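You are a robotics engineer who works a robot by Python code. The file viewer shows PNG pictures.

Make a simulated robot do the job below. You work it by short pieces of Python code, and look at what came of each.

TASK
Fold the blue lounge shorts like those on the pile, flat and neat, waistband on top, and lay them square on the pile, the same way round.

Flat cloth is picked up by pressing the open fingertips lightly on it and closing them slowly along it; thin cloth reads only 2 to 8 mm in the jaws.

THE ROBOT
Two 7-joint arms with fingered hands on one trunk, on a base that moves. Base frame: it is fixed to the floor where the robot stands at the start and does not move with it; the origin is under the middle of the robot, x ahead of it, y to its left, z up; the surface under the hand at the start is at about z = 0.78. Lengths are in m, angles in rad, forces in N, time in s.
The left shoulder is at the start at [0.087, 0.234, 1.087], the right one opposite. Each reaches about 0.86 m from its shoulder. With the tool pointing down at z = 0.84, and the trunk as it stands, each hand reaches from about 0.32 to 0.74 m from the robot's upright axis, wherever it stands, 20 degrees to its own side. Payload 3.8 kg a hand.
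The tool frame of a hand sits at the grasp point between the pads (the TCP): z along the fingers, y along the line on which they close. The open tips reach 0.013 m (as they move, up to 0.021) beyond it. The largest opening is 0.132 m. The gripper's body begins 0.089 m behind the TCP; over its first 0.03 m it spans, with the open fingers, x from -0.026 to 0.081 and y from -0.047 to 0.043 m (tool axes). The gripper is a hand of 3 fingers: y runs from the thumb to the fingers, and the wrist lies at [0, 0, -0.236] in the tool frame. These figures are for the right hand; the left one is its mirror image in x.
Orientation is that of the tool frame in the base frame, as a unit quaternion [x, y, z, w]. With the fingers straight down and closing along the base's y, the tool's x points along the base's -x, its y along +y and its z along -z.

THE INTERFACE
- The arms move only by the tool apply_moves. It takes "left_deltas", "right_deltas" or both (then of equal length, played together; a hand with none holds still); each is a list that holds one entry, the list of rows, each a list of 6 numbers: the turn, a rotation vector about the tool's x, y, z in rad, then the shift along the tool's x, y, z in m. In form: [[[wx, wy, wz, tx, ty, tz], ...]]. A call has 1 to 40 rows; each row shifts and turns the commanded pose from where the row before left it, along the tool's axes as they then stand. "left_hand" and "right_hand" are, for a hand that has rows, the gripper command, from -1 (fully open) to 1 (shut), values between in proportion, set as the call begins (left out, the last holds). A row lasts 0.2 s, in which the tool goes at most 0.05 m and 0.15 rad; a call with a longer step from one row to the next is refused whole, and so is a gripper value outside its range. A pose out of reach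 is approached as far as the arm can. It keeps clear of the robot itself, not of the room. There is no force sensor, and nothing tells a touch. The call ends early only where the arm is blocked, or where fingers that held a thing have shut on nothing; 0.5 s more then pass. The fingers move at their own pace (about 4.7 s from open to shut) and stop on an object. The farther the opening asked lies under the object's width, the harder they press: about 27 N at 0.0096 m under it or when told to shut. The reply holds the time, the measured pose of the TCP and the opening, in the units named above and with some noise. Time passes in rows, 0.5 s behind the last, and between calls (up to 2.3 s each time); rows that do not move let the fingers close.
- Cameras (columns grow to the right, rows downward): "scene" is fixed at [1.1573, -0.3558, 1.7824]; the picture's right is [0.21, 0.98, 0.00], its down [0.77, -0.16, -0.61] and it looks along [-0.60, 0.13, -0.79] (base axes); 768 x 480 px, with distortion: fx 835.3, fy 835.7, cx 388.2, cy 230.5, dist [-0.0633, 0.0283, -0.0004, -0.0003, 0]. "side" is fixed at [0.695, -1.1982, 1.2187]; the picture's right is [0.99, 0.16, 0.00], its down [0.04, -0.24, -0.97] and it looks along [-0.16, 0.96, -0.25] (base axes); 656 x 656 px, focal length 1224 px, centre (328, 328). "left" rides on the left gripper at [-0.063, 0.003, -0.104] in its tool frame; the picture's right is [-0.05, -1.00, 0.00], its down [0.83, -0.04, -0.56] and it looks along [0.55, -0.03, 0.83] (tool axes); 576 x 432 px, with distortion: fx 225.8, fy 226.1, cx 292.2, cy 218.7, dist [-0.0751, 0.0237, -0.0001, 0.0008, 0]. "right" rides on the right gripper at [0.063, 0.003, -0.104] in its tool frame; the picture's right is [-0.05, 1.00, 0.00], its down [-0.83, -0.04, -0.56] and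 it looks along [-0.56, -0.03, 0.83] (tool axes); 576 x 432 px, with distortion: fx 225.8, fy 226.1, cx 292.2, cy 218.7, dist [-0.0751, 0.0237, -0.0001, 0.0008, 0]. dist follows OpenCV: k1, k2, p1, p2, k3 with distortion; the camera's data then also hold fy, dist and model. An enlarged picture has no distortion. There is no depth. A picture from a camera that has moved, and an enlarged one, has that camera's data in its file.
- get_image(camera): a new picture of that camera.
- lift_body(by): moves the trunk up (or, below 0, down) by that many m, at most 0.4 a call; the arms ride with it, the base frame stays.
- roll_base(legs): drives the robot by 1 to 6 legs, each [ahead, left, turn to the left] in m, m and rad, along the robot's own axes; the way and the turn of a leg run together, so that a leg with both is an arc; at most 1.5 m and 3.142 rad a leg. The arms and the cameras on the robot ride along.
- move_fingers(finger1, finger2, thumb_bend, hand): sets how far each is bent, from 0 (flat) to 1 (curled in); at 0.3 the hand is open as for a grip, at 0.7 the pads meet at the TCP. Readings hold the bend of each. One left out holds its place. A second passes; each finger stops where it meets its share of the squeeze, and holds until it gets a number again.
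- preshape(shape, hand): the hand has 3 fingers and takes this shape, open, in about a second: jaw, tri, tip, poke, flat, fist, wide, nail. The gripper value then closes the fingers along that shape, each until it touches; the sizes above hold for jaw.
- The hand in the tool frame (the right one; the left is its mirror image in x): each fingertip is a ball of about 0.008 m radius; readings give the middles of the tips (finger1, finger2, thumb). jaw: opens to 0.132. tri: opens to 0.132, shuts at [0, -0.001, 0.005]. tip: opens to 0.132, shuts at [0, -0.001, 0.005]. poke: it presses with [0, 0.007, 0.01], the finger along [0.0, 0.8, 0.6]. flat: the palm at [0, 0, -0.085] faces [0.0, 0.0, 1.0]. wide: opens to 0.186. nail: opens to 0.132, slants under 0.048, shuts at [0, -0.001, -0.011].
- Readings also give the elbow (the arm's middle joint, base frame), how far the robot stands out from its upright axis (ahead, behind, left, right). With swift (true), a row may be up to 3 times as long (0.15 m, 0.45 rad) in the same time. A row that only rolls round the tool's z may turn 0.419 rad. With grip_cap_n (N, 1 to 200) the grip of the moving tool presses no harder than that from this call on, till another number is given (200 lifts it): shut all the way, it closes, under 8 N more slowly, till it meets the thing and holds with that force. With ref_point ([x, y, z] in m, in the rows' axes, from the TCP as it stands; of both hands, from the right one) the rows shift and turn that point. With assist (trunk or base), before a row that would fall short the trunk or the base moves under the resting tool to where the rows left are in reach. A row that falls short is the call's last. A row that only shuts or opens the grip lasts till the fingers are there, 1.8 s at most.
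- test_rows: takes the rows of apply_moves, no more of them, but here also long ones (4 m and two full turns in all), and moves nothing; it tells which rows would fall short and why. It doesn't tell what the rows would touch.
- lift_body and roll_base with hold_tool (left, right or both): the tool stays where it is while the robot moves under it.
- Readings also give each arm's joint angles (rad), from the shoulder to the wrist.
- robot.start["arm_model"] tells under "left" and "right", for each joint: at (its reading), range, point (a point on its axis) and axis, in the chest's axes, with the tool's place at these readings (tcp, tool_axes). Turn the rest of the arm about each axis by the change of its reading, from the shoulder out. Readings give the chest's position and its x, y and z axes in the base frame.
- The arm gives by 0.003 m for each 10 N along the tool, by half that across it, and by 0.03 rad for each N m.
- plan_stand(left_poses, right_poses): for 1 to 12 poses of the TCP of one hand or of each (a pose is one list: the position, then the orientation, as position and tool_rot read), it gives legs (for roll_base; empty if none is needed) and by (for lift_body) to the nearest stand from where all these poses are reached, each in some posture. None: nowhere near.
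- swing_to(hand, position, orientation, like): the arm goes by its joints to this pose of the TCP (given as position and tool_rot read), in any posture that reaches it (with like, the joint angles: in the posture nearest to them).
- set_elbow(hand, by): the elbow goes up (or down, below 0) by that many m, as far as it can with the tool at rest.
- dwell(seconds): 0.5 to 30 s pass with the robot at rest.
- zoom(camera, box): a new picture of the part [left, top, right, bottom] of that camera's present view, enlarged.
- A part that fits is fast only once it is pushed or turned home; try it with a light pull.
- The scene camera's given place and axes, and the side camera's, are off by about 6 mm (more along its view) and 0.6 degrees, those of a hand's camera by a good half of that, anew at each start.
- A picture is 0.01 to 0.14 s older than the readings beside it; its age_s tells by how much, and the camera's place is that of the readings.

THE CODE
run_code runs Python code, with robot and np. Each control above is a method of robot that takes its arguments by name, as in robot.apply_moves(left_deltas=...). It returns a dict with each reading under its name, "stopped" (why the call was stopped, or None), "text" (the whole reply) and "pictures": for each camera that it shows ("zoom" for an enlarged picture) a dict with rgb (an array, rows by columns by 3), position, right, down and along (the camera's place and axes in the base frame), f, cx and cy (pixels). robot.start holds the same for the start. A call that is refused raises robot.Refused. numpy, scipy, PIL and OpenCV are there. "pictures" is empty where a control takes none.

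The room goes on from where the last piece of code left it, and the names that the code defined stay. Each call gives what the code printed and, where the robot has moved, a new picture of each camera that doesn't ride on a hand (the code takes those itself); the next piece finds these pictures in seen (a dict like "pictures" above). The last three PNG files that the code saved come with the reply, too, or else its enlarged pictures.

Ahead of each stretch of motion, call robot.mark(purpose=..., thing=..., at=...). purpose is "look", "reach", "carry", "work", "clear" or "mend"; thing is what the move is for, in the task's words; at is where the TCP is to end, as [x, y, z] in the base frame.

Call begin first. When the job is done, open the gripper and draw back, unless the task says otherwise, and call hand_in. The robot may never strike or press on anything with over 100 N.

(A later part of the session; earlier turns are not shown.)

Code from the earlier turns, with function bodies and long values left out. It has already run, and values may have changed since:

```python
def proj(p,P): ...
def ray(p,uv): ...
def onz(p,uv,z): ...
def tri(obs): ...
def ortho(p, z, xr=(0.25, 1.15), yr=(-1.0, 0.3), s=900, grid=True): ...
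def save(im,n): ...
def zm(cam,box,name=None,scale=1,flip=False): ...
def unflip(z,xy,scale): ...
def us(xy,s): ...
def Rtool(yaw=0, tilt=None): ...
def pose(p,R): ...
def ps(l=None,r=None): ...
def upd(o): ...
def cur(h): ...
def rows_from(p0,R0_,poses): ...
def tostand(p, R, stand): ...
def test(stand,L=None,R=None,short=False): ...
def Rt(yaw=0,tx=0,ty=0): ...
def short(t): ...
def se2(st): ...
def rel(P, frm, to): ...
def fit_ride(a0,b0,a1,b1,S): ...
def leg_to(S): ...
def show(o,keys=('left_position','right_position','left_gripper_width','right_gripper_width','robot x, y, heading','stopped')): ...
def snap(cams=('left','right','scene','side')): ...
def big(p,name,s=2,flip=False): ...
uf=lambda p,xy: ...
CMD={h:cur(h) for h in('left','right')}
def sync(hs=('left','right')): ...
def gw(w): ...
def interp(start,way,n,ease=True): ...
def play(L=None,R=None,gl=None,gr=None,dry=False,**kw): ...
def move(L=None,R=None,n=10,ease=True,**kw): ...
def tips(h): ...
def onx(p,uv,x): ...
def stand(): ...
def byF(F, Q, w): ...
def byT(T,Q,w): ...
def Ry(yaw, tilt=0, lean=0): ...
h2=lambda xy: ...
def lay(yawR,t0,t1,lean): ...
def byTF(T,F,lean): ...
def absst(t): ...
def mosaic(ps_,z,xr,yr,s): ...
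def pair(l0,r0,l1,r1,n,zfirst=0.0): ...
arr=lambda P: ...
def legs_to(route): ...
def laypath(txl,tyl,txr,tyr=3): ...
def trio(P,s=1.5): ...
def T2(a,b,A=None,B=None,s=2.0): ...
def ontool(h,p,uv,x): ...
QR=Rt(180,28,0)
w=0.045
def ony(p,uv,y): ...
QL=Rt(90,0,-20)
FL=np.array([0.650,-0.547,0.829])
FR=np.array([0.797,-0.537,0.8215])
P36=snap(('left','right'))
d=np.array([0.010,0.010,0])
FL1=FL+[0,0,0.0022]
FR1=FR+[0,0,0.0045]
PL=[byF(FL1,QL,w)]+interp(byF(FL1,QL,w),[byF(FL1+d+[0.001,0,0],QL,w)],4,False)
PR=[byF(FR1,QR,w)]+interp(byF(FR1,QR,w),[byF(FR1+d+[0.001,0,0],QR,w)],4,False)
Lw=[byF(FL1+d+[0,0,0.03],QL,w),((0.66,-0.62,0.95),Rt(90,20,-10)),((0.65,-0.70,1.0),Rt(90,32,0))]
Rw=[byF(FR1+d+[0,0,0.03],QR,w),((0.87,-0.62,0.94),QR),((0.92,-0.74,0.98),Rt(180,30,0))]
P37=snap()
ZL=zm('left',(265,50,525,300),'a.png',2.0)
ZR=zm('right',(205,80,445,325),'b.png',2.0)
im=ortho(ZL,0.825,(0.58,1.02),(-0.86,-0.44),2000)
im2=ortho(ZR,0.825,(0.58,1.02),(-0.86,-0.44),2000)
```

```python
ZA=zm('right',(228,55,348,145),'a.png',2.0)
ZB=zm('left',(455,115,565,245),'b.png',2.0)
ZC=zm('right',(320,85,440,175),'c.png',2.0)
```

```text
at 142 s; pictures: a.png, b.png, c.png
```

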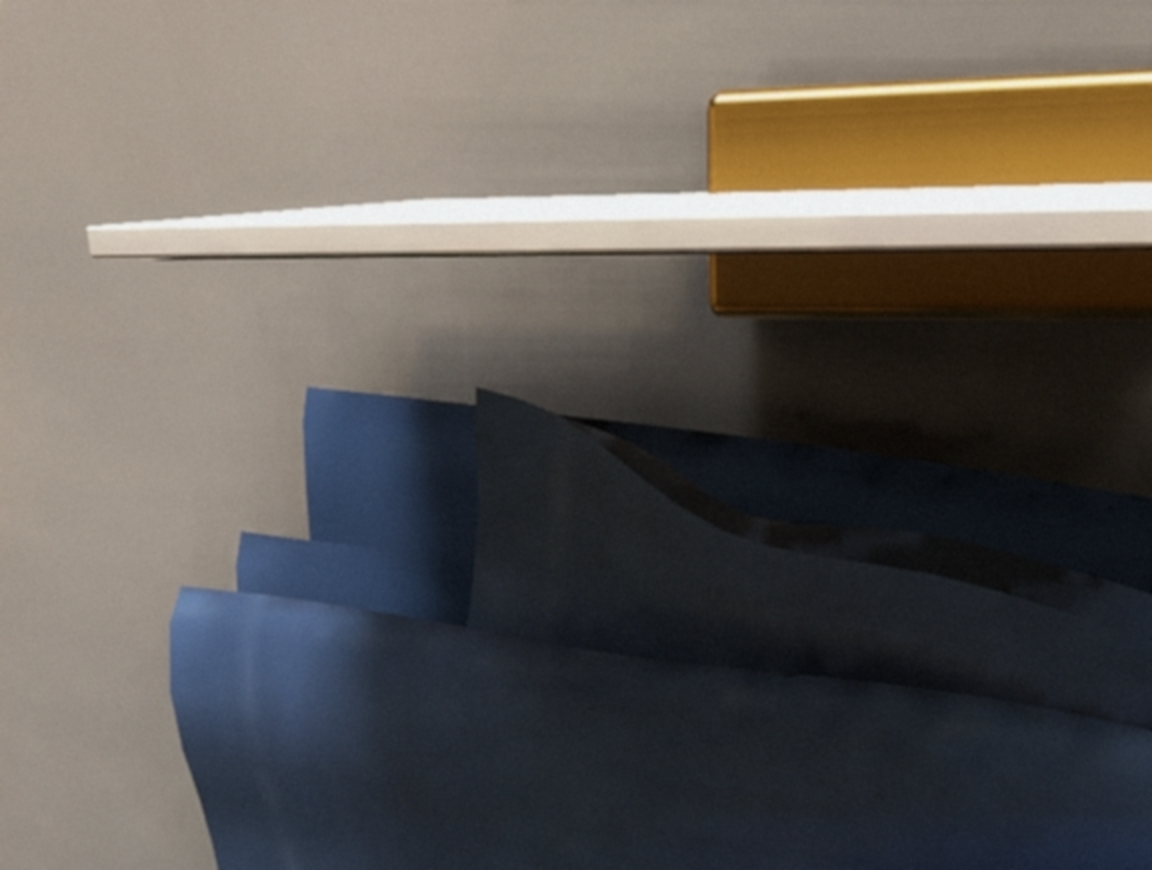

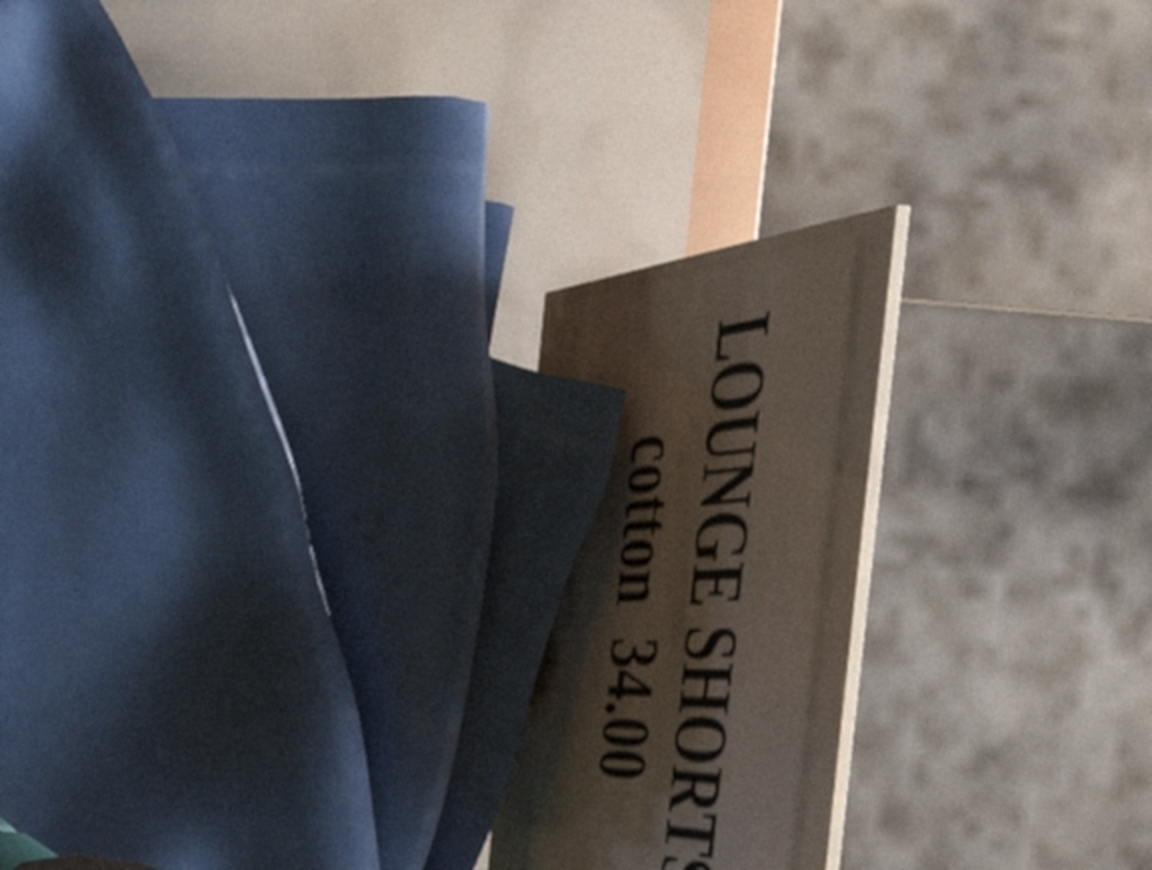

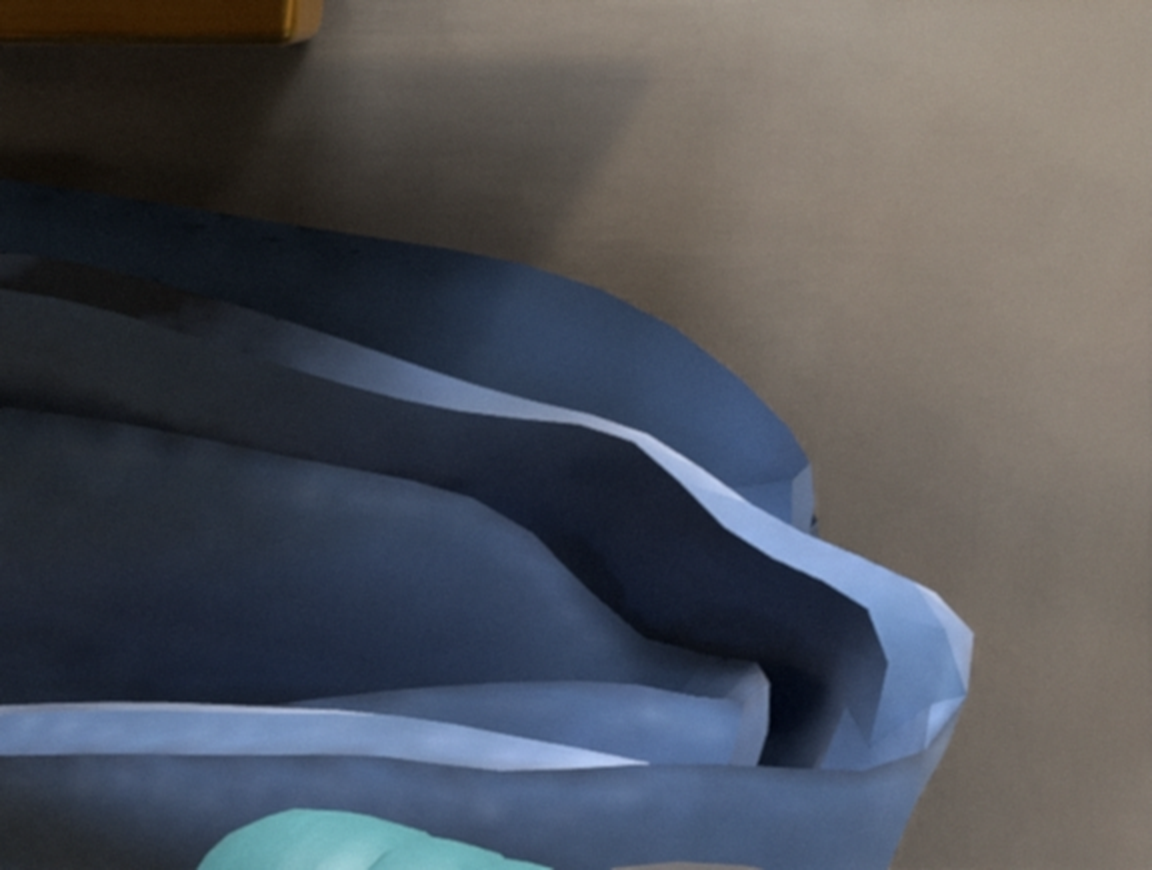

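```python
for n,a,b in [('U hem',(625,390),(477,388)),('Lw hem',(486,103),(181,587)),('pile top hem',(514,207),(242,533)),('sign top',(903,205),(88,240)),('sign bottom',(547,294),(410,203))]:
    print(n,T2(a,b,ZB,ZA))
def curve3(A,ca,B,cb,s=2.0):
    cb=np.array(cb,float); t=np.r_[0,np.cumsum(np.linalg.norm(np.diff(cb,axis=0),axis=1))]; tt=np.linspace(0,t[-1],300)
    cbb=np.stack([np.interp(tt,t,cb[:,k]) for k in (0,1)],1)
    for a in ca:
        rs=[tri([(A,(a[0]/s,a[1]/s)),(B,(b[0]/s,b[1]/s))]) for b in cbb]
        i=int(np.argmin([abs(r[1][0]-0.0017) for r in rs])); print(a,rs[i][0].round(4),round(rs[i][1][0]*1000,1),cbb[i].round())
print('U leg edge'); curve3(ZL,[(968,430),(950,500),(925,580),(905,650),(880,710)],ZR,[(406,64),(440,75),(490,103),(520,112),(620,133),(700,153),(790,178),(850,222),(905,240)])
print('Lw leg edge'); curve3(ZL,[(897,280),(897,380),(902,470),(893,560),(878,640),(855,695)],ZR,[(292,139),(400,150),(520,168),(620,183),(720,202),(750,220),(790,260),(835,267)])
print('U waist edge'); curve3(ZL,[(678,200),(722,275),(765,370),(800,480),(830,600),(852,720)],ZR,[(285,378),(330,355),(400,320),(470,297),(530,285),(620,283),(720,287),(795,305),(860,306),(905,300)])
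print('U waist corner',T2((677,105),(232,356)),'near waist',T2((190,92),(296,648)),'near fold',T2((232,802),(765,818)),T2((232,802),(745,826)))
for z in (0.79,0.80,0.81): print('pile low hem',onz(ZA,(307/2,388/2),z),'base corner',onz(ZA,(713/2,314/2),z))
```

```text
U hem (array([ 0.9629, -0.6332,  0.8227]), np.float64(0.4))
Lw hem (array([ 0.9367, -0.5707,  0.8128]), np.float64(1.0))
pile top hem (array([ 0.9441, -0.5909,  0.8165]), np.float64(2.4))
sign top (array([ 0.9809, -0.6027,  0.855 ]), np.float64(0.1))
sign bottom (array([ 0.9821, -0.6016,  0.7857]), np.float64(0.9))
U leg edge
(968, 430) [ 0.9616 -0.6345  0.8221] 1.6 [413.  66.]
(950, 500) [ 0.952  -0.6642  0.8262] 1.7 [487. 101.]
(925, 580) [ 0.946  -0.6941  0.8264] 1.7 [563. 121.]
(905, 650) [ 0.9409 -0.7232  0.8251] 1.7 [655. 142.]
(880, 710) [ 0.9343 -0.7522  0.8212] 1.7 [768. 172.]
Lw leg edge
(897, 280) [ 0.9355 -0.5715  0.8129] 1.7 [298. 140.]
(897, 380) [ 0.9349 -0.6119  0.8197] 1.6 [362. 146.]
(902, 470) [ 0.9336 -0.6525  0.8234] 1.7 [462. 159.]
(893, 560) [ 0.9312 -0.6896  0.8251] 1.7 [560. 174.]
(878, 640) [ 0.9283 -0.7196  0.826 ] 1.6 [639. 187.]
(855, 695) [ 0.9224 -0.7462  0.822 ] 1.8 [739. 214.]
U waist edge
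(678, 200) [ 0.8327 -0.5502  0.824 ] 2.3 [285. 378.]
(722, 275) [ 0.8471 -0.5796  0.8358] 1.8 [304. 368.]
(765, 370) [ 0.8697 -0.6165  0.8285] 1.8 [386. 327.]
(800, 480) [ 0.886  -0.6567  0.8326] 1.8 [457. 301.]
(830, 600) [ 0.8997 -0.7071  0.8324] 1.8 [599. 283.]
(852, 720) [ 0.9054 -0.75    0.8414] 1.7 [717. 287.]
U waist corner (array([ 0.834 , -0.509 ,  0.8167]), np.float64(2.8)) near waist (array([ 0.6369, -0.5156,  0.8215]), np.float64(0.1)) near fold (array([ 0.6653, -0.7975,  0.8285]), np.float64(1.2)) (array([ 0.6651, -0.7925,  0.8374]), np.float64(0.8))
pile low hem [ 0.9603 -0.5822  0.79  ] base corner [ 0.9682 -0.65    0.79  ]
pile low hem [ 0.9611 -0.5898  0.8   ] base corner [ 0.9688 -0.6552  0.8   ]
pile low hem [ 0.962  -0.5975  0.81  ] base corner [ 0.9693 -0.6604  0.81  ]
at 142 s; pictures: none, as the robot has not moved
```

```python
QL=Rt(90,0,-20)
FL=np.array([0.765,-0.535,0.8315])
Lw=[((0.72,-0.60,0.94),Rt(90,12,-14)),byF(FL+[0,0,0.035],QL,w),byF(FL,QL,w)]
for QT in (Rt(168,-20,-4),Rt(168,-15,-4),Rt(170,-25,-5)):
    T0=np.array([0.946,-0.648,0.822]); T1=np.array([0.941,-0.613,0.822])
    Rw=[((0.925,-0.70,0.93),Rt(175,5,-2)),byT(T0+[0,0,0.045],QT,w),byT(T0,QT,w),byT(T1,QT,w)]
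    move(Lw,Rw,n=16,dry=True)
    p,Q=byT(T0,QT,w)
    pts={'f1':[0.012,0.030,0.005],'f2':[-0.012,0.030,0.005],'f1dist+':[0.023,0.043,-0.0165],'f1mid+':[0.025,0.053,-0.05],'th dist+':[0.011,-0.039,-0.0165],'th mid+':[0.013,-0.054,-0.05],'cam':[0.063,0.003,-0.104],'wrist':[0,0,-0.236]}
    print({k:(p+Q.apply(v)).round(3).tolist() for k,v in pts.items()})
```

```text
left hand would fall short: row 13, 14 (row 13: the arm is stretched; short by 0.017 m and 0.035 rad; no clear posture reaches the last pose from here; it does with the base 0.1 m ahead and 0.0 to the left; it does with the tool t | right hand would fall short: row 16 (row 16: the arm is stretched; short by 0.004 m and 0.0 rad; the last pose is in reach with the trunk moved by -0.05 m; with assist the robot looks for a place from which the rows are in reach)
{'f1': [0.944, -0.707, 0.842], 'f2': [0.921, -0.703, 0.839], 'f1dist+': [0.951, -0.714, 0.868], 'f1mid+': [0.948, -0.712, 0.903], 'th dist+': [0.957, -0.636, 0.84], 'th mid+': [0.96, -0.611, 0.867], 'cam': [0.992, -0.654, 0.943], 'wrist': [0.923, -0.595, 1.057]}
left hand would fall short: row 13, 14 (row 13: the arm is stretched; short by 0.017 m and 0.035 rad; no clear posture reaches the last pose from here; it does with the base 0.1 m ahead and 0.0 to the left; it does with the tool t
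{'f1': [0.944, -0.709, 0.837], 'f2': [0.921, -0.704, 0.834], 'f1dist+': [0.951, -0.718, 0.862], 'f1mid+': [0.948, -0.719, 0.897], 'th dist+': [0.957, -0.638, 0.841], 'th mid+': [0.96, -0.615, 0.87], 'cam': [0.992, -0.665, 0.942], 'wrist': [0.923, -0.616, 1.061]}
left hand would fall short: row 13, 14 (row 13: the arm is stretched; short by 0.017 m and 0.035 rad; no clear posture reaches the last pose from here; it does with the base 0.1 m ahead and 0.0 to the left; it does with the tool t | right hand would fall short: row 15, 16 (row 15: the arm is stretched; short by 0.013 m and 0.0 rad; no clear posture reaches the last pose from here; it does with the base 0.1 m ahead and 0.0 to the left; it does with the tool tu
{'f1': [0.946, -0.705, 0.848], 'f2': [0.923, -0.702, 0.844], 'f1dist+': [0.952, -0.709, 0.874], 'f1mid+': [0.95, -0.704, 0.909], 'th dist+': [0.956, -0.634, 0.839], 'th mid+': [0.958, -0.607, 0.864], 'cam': [0.992, -0.642, 0.943], 'wrist': [0.92, -0.575, 1.051]}
at 142 s; pictures: scene, side
```

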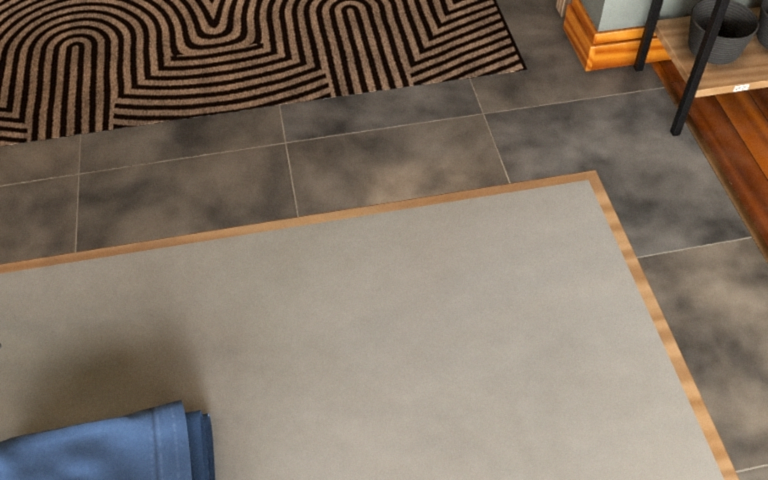

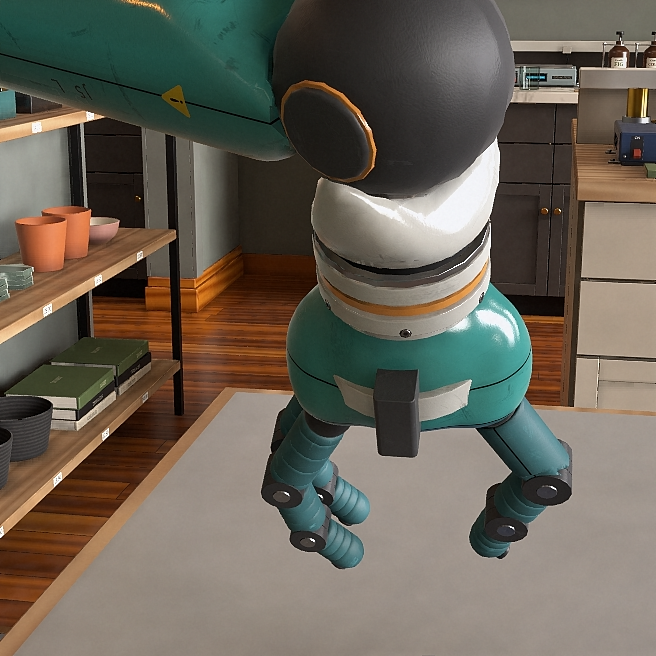

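```python
QL=Rt(90,0,-33); wr=0.12
FL=np.array([0.76,-0.538,0.8315])
Lw=[((0.72,-0.61,0.94),Rt(90,12,-22)),byF(FL+[0,0,0.035],QL,w),byF(FL,QL,w)]
QT=Rt(170,-18,-3)
T0=np.array([0.946,-0.648,0.822]); T1=np.array([0.941,-0.608,0.822])
Rw=[((0.925,-0.725,0.94),Rt(175,3,-2)),byT(T0+[0,0,0.045],QT,wr),byT(T0,QT,wr),byT(T1,QT,wr)]
move(Lw,Rw,n=16,dry=True)
p,Q=byT(T0,QT,wr)
pts={'f1':[0.012,0.068,0.005],'f2':[-0.012,0.068,0.005],'f1dist+':[0.023,0.072,-0.02],'th dist+':[0.011,-0.072,-0.02],'th mid+':[0.013,-0.072,-0.055],'cam':[0.063,0.003,-0.104],'wrist':[0,0,-0.236]}
print({k:(p+Q.apply(v)).round(3).tolist() for k,v in pts.items()})
```

```text
every row is in reach
{'f1': [0.933, -0.779, 0.863], 'f2': [0.909, -0.775, 0.86], 'f1dist+': [0.942, -0.776, 0.889], 'th dist+': [0.956, -0.64, 0.845], 'th mid+': [0.956, -0.629, 0.879], 'cam': [0.989, -0.692, 0.952], 'wrist': [0.921, -0.639, 1.07]}
at 142 s; pictures: scene, side
```

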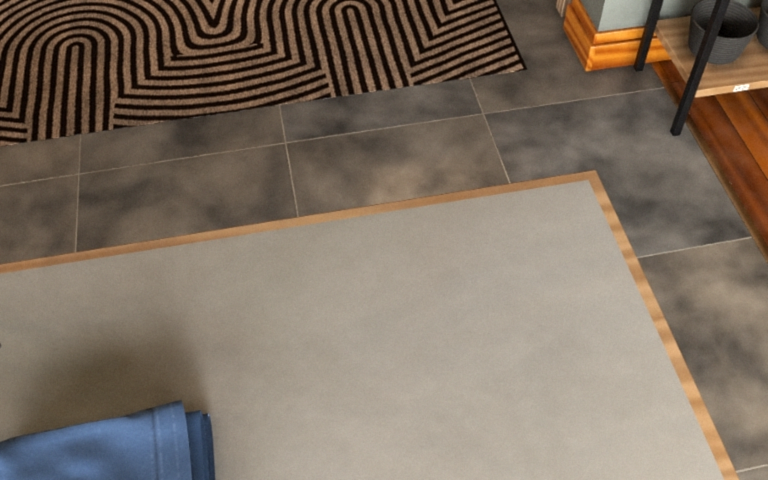

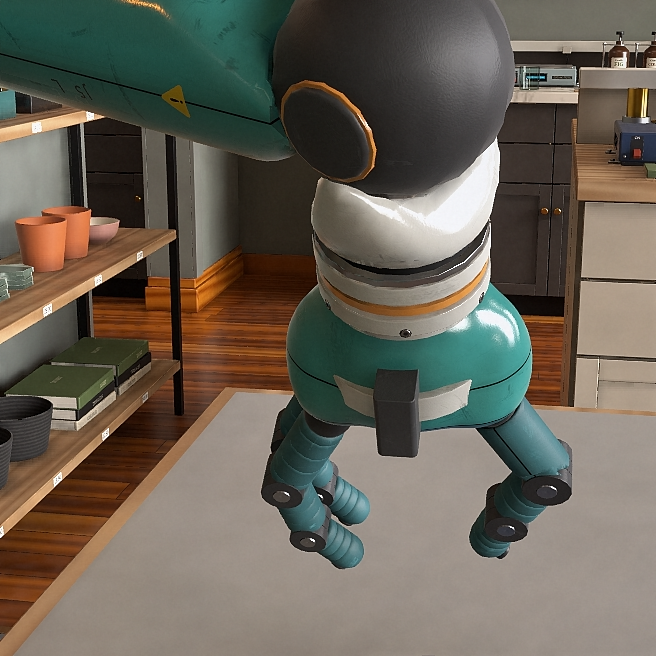

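```python
Rw=[((0.925,-0.725,0.94),Rt(175,3,-2)),byT(T0+[-0.002,0,0.055],QT,wr),byT(T0+[0,0,0.02],QT,wr)]
if move(Lw,Rw,n=15,dry=True):
    robot.mark(purpose='reach',thing='hem corner of the lower leg of the shorts',at=list(byT(T0,QT,wr)[0]))
    move(Lw,Rw,n=15,gr=gw(wr))
    print(tips('left'),tips('right'))
P38=snap(('left','right'))
big(P38['left'],'a.png',2.0); big(P38['right'],'b.png',2.2)
```

```text
every row is in reach
left [ 0.7834 -0.5373  0.8542] err [0.5437 0.7    1.8952] rot [ 0.1 -0.1  0.1] w 0.0435 [[-0.0122, 0.0295, 0.005], [0.0119, 0.0296, 0.0049], [0.0001, -0.0327, 0.0041]]
right [ 0.9328 -0.7122  0.8657] err [-0.4745 -0.7111 -0.4706] rot [-0.   0.2 -0. ] w 0.1197 [[0.0121, 0.0682, 0.0046], [-0.0119, 0.0669, 0.0058], [0.0002, -0.0685, 0.0034]]
[[ 0.7614 -0.5251  0.8339]
 [ 0.7613 -0.5492  0.8339]
 [ 0.813  -0.5374  0.8686]] [[ 0.9326 -0.7795  0.8828]
 [ 0.9093 -0.7749  0.8788]
 [ 0.9455 -0.649   0.8422]]
at 146 s; pictures: scene, side, a.png, b.png
```

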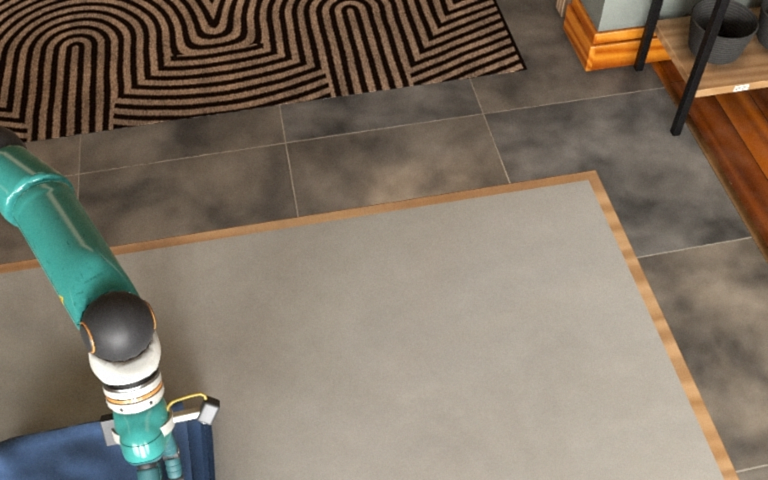

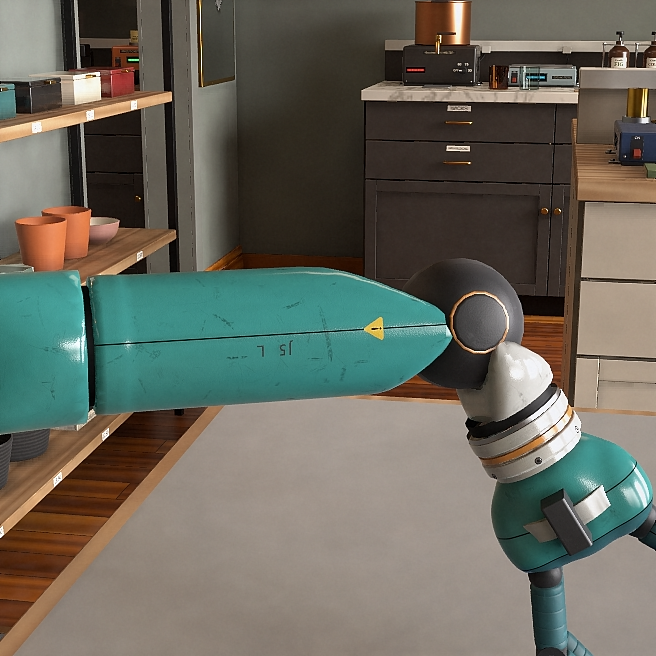

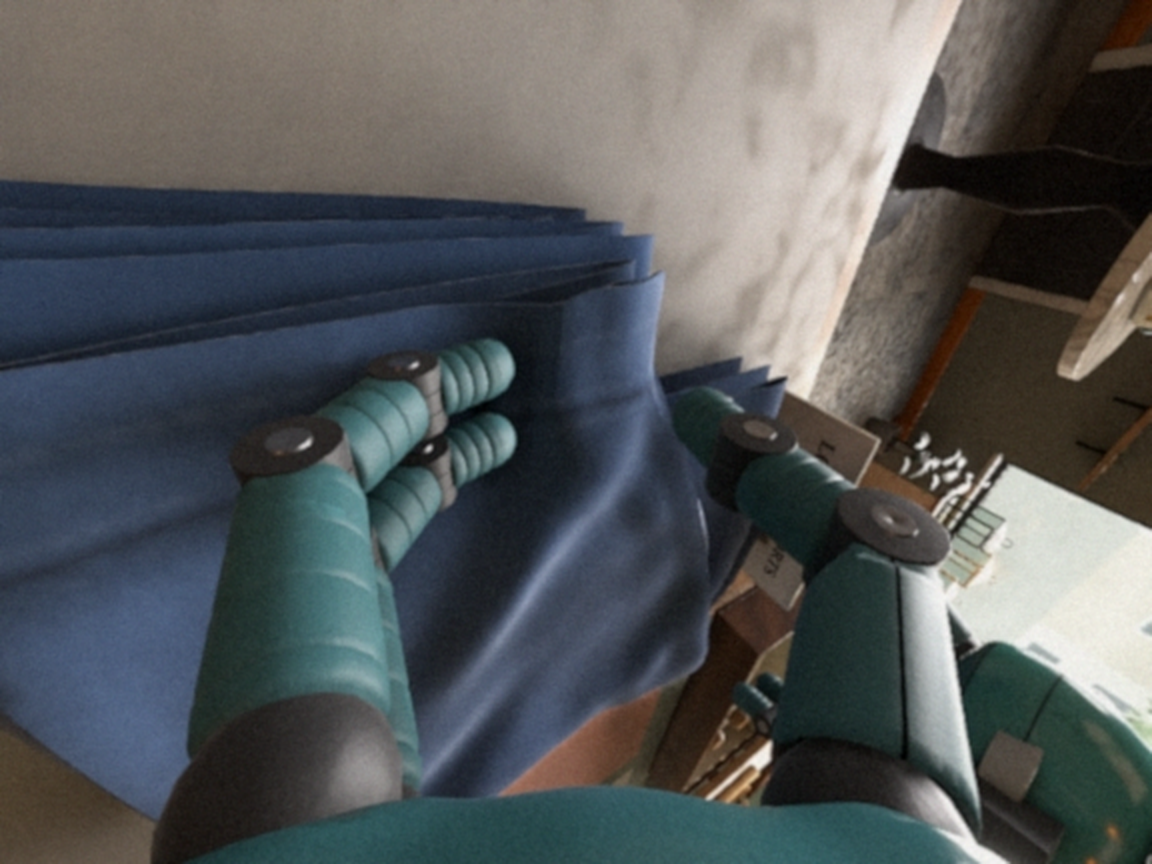

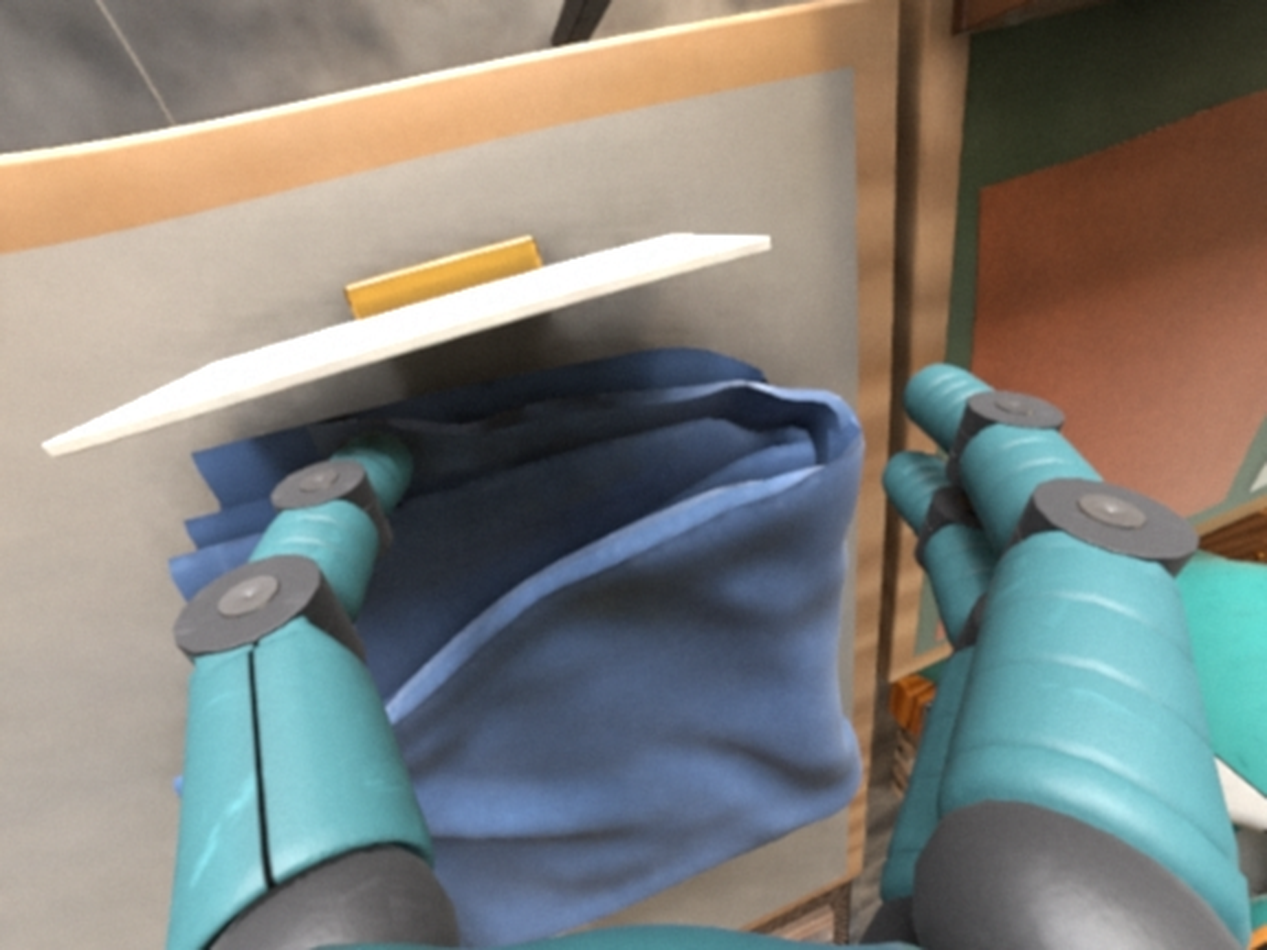

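```python
print(proj(P38['right'],np.array([[0.946,-0.648,0.815],[0.963,-0.633,0.8227],[0.9336,-0.6525,0.8234],[0.952,-0.664,0.826]]))*2.2)
robot.mark(purpose='work',thing='draw the lower leg\'s hem level with the upper one',at=list(byT(T1,QT,wr)[0]))
T0=np.array([0.945,-0.648,0.8215])
move(None,[byT(T0,QT,wr)],n=4)
print(tips('right'))
P39=snap(('left','right'))
ZA=zm('right',(50,130,270,300),'a.png',2.0)
```

```text
[[390.5453 431.2396]
 [304.9837 404.7491]
 [419.959  471.7085]
 [429.4773 407.0456]]
left [ 0.7836 -0.5375  0.8543] err [0.7437 0.5    1.9952] rot [ 0.1 -0.1  0.1] w 0.0442 [[-0.0122, 0.0295, 0.005], [0.0119, 0.0296, 0.0049], [0.0001, -0.0327, 0.0041]]
right [ 0.9322 -0.7111  0.8491] err [-0.0745  0.3889  3.4294] rot [ 1.  -0.  -0.2] w 0.1193 [[0.0121, 0.0682, 0.0046], [-0.0119, 0.0669, 0.0058], [0.0002, -0.0685, 0.0034]]
[[ 0.9317 -0.7787  0.8649]
 [ 0.9085 -0.7739  0.861 ]
 [ 0.9452 -0.6476  0.8268]]
at 147 s; pictures: scene, side, a.png
```

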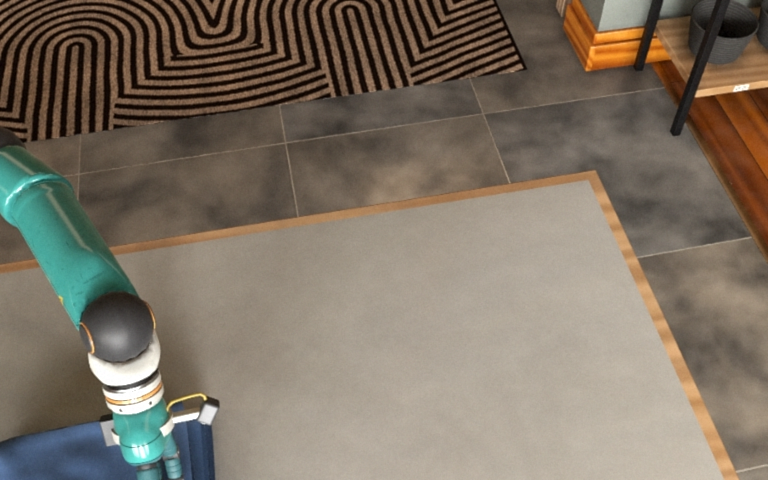

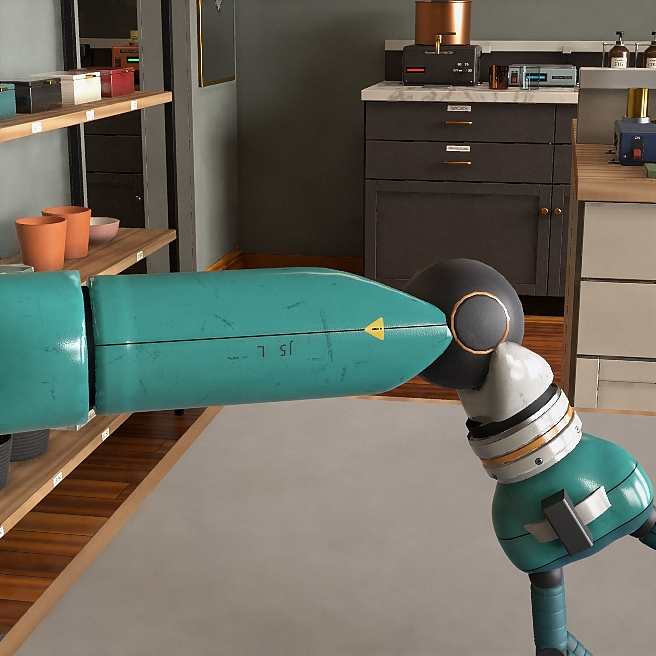

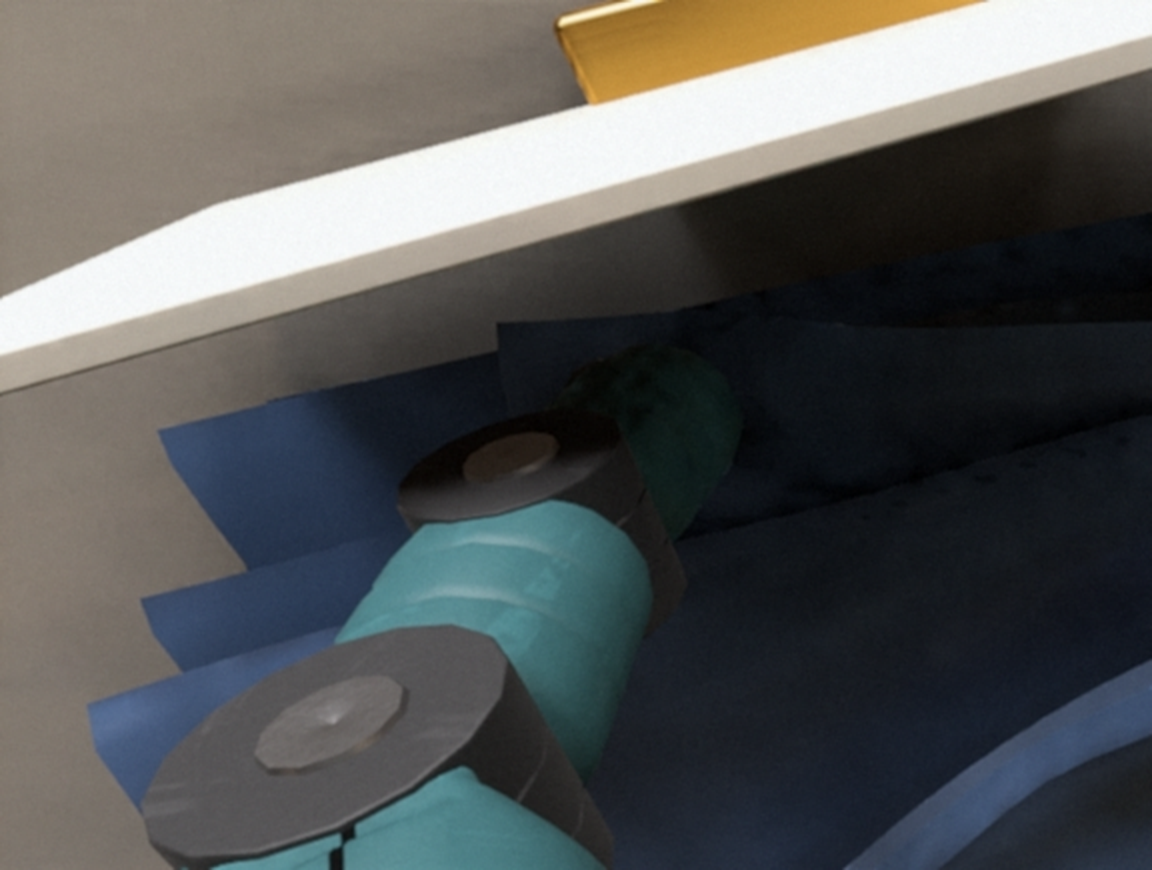

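```python
T0b=np.array([0.945,-0.648,0.8245]); T1=np.array([0.941,-0.612,0.8245])
play(None,[byT(T0b,QT,wr)]+interp(byT(T0b,QT,wr),[byT(T1,QT,wr)],6))
print(tips('right'))
P40=snap(('left','right'))
ZA=zm('right',(50,130,270,300),'a.png',2.0)
big(P40['right'],'b.png',2.2); big(P40['left'],'c.png',2.0)
```

```text
left [ 0.7838 -0.5376  0.8546] err [0.9437 0.4    2.2952] rot [ 0.3 -0.1 -0. ] w 0.0449 [[-0.0118, 0.0311, 0.0047], [0.0124, 0.0304, 0.005], [0.0001, -0.0327, 0.0041]]
right [ 0.9285 -0.6761  0.8505] err [ 0.2255 -0.6111  1.8294] rot [ 0.3  0.3 -0.1] w 0.1204 [[0.0121, 0.0682, 0.0046], [-0.0119, 0.0669, 0.0058], [-0.0001, -0.0684, 0.0057]]
[[ 0.9282 -0.7435  0.8671]
 [ 0.9049 -0.7388  0.8633]
 [ 0.9411 -0.6136  0.8252]]
at 149 s; pictures: scene, side, a.png, b.png, c.png
```

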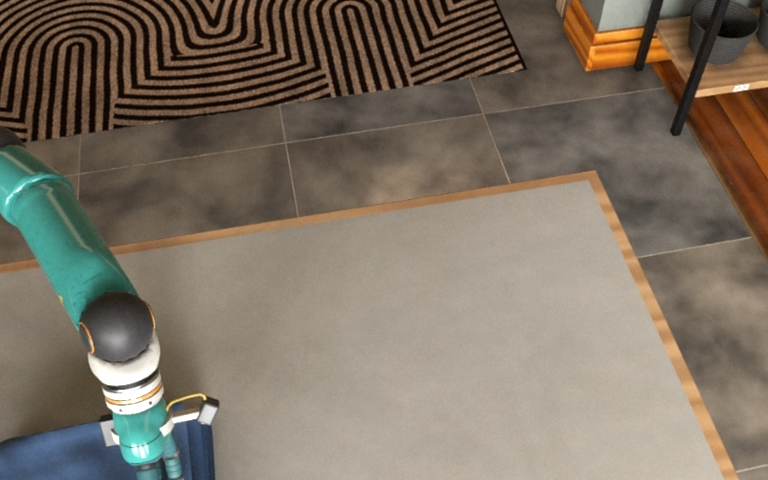

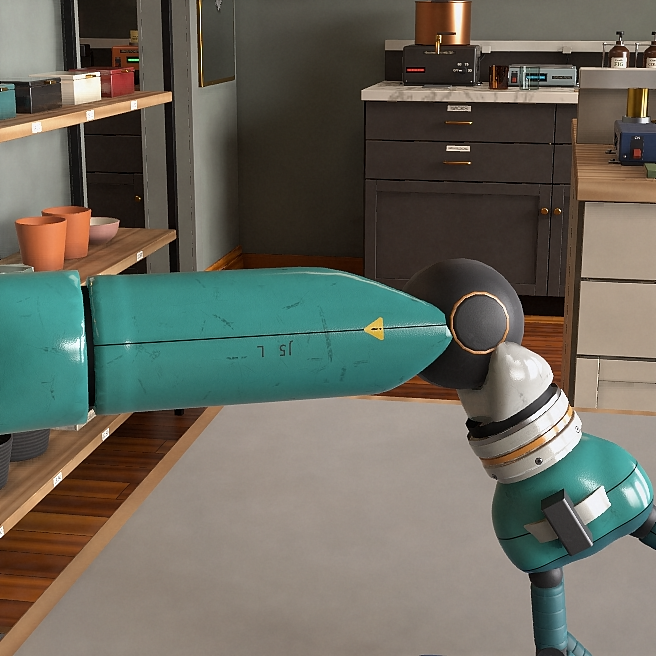

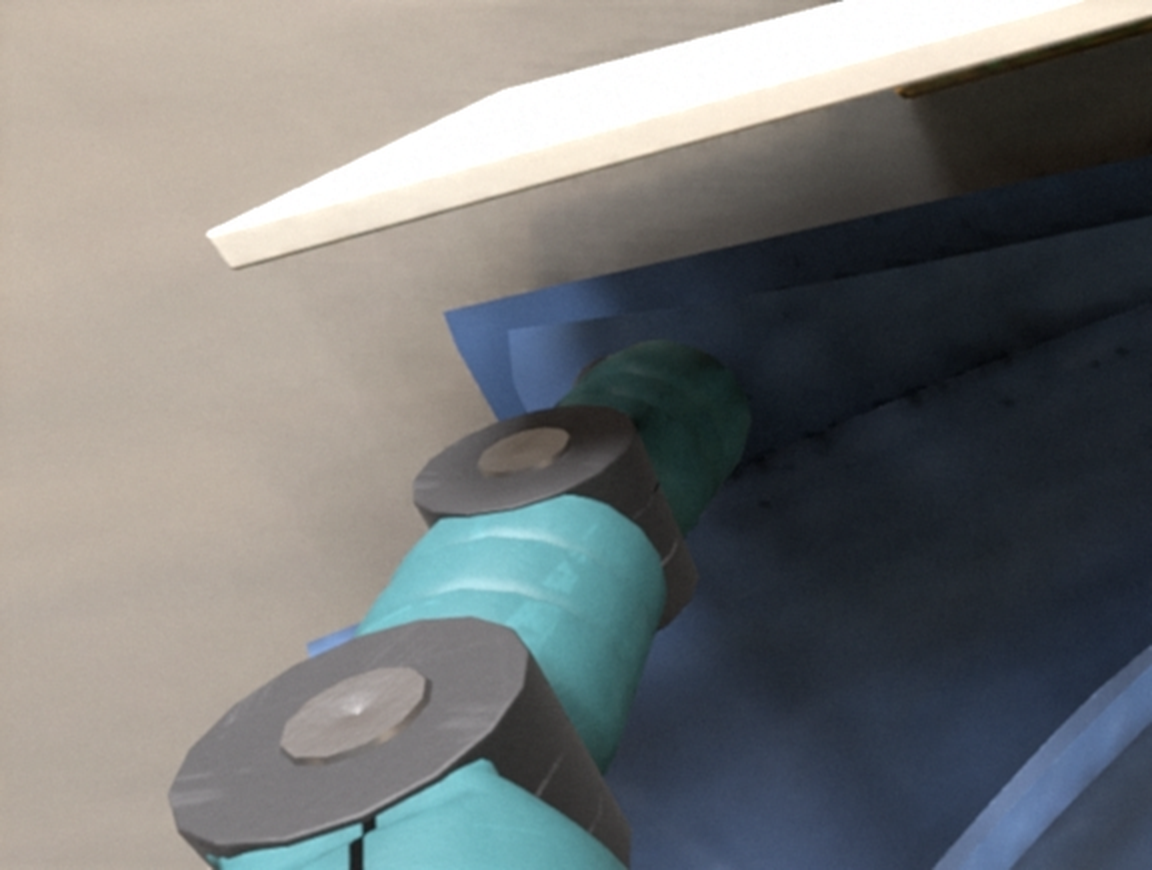

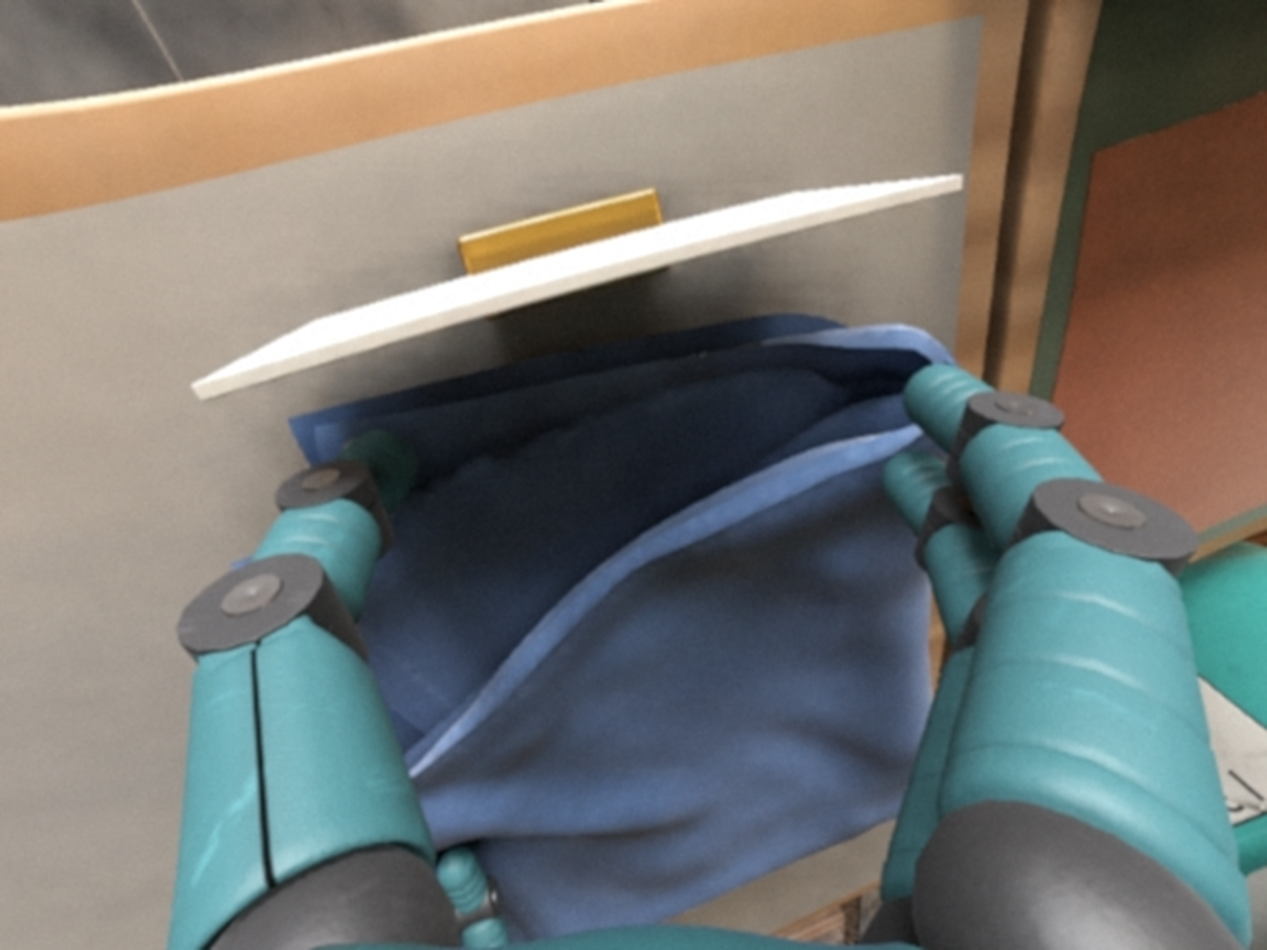

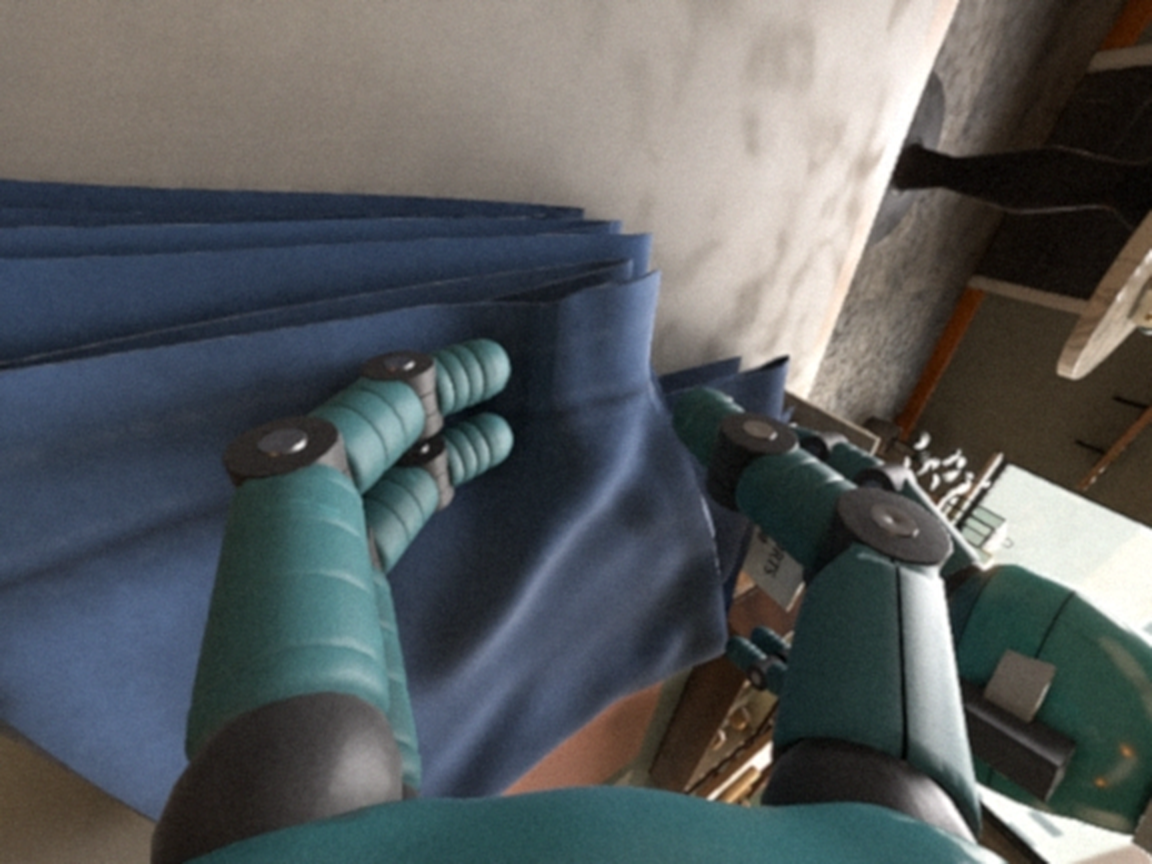

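```python
print('U hem',onz(ZA,(510/2,332/2),0.82),'Lw hem',onz(ZA,(308/2,643/2),0.815),'pile low',onz(ZA,(444/2,313/2),0.797))
print(tri([(ZA,(308/2,643/2)),(P40['left'],(788/2,356/2))]))
im=ortho(P40['right'],0.822,(0.75,1.02),(-0.84,-0.50),3000); save(im,'a.png')
```

```text
U hem [ 0.955  -0.6009  0.82  ] Lw hem [ 0.925  -0.5574  0.815 ] pile low [ 0.9548 -0.5856  0.797 ]
(array([ 0.9286, -0.5613,  0.8223]), [0.001293035096254045, 0.0012930350962541005])
at 149 s; pictures: a.png
```

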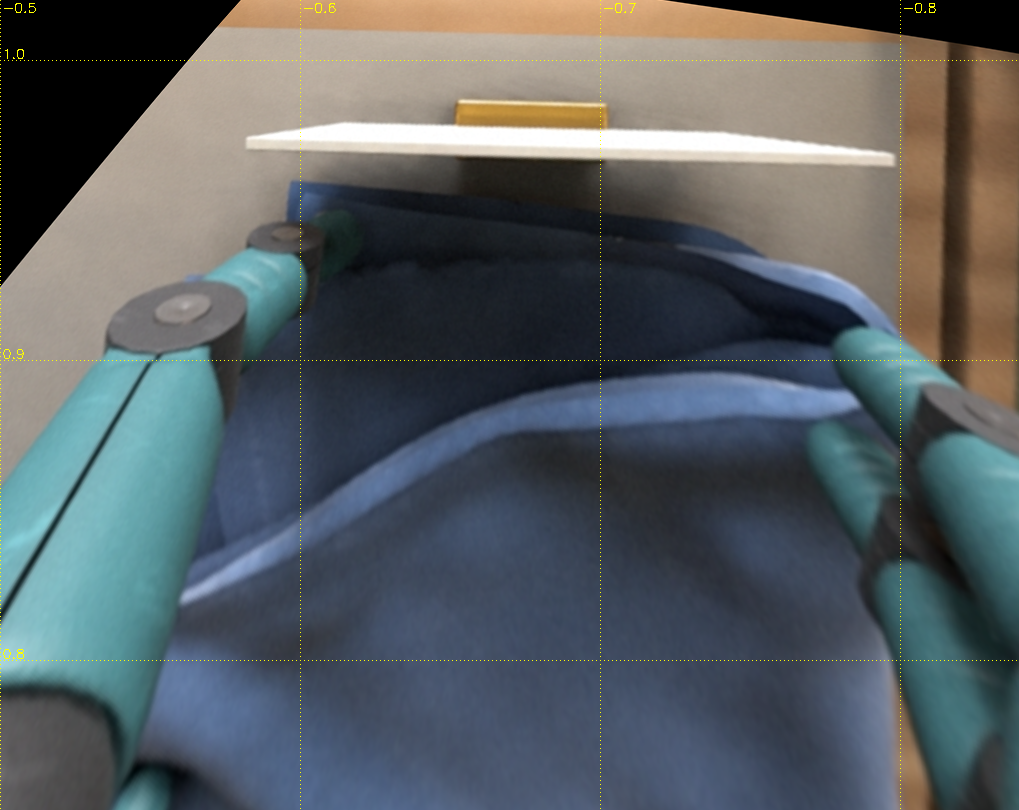

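```python
T2a=np.array([0.911,-0.612,0.8258]); T2b=T2a+[0.012,-0.022,0]
P1=interp(CMD['right'],[byT(T1+[-0.002,0,0.018],QT,wr),byT(T2a+[0.002,0,0.018],QT,wr),byT(T2a,QT,wr)],7)
P2=[byT(T2a,QT,wr)]+interp(byT(T2a,QT,wr),[byT(T2b,QT,wr)],5)
if play(None,P1+P2,dry=True):
    robot.mark(purpose='work',thing='slide the upper leg\'s hem level with the lower one',at=list(byT(T2b,QT,wr)[0]))
    play(None,P1+P2)
print(tips('right'))
P41=snap(('left','right'))
ZA=zm('right',(50,130,270,300),'a.png',2.0)
big(P41['right'],'b.png',2.2); big(P41['left'],'c.png',2.0)
```

```text
every row is in reach
left [ 0.7837 -0.5374  0.8545] err [0.8437 0.6    2.1952] rot [ 0.1 -0.1  0.1] w 0.0445 [[-0.0124, 0.03, 0.0054], [0.0124, 0.0304, 0.005], [0.0001, -0.0327, 0.0041]]
right [ 0.9087 -0.6963  0.8512] err [-1.5745  1.1889  1.2294] rot [0.8 0.3 0.2] w 0.1204 [[0.0121, 0.0682, 0.0046], [-0.0119, 0.0669, 0.0058], [-0.0002, -0.0687, 0.0037]]
[[ 0.9088 -0.7638  0.8673]
 [ 0.8855 -0.7592  0.8635]
 [ 0.9208 -0.6326  0.8282]]
at 152 s; pictures: scene, side, a.png, b.png, c.png
```

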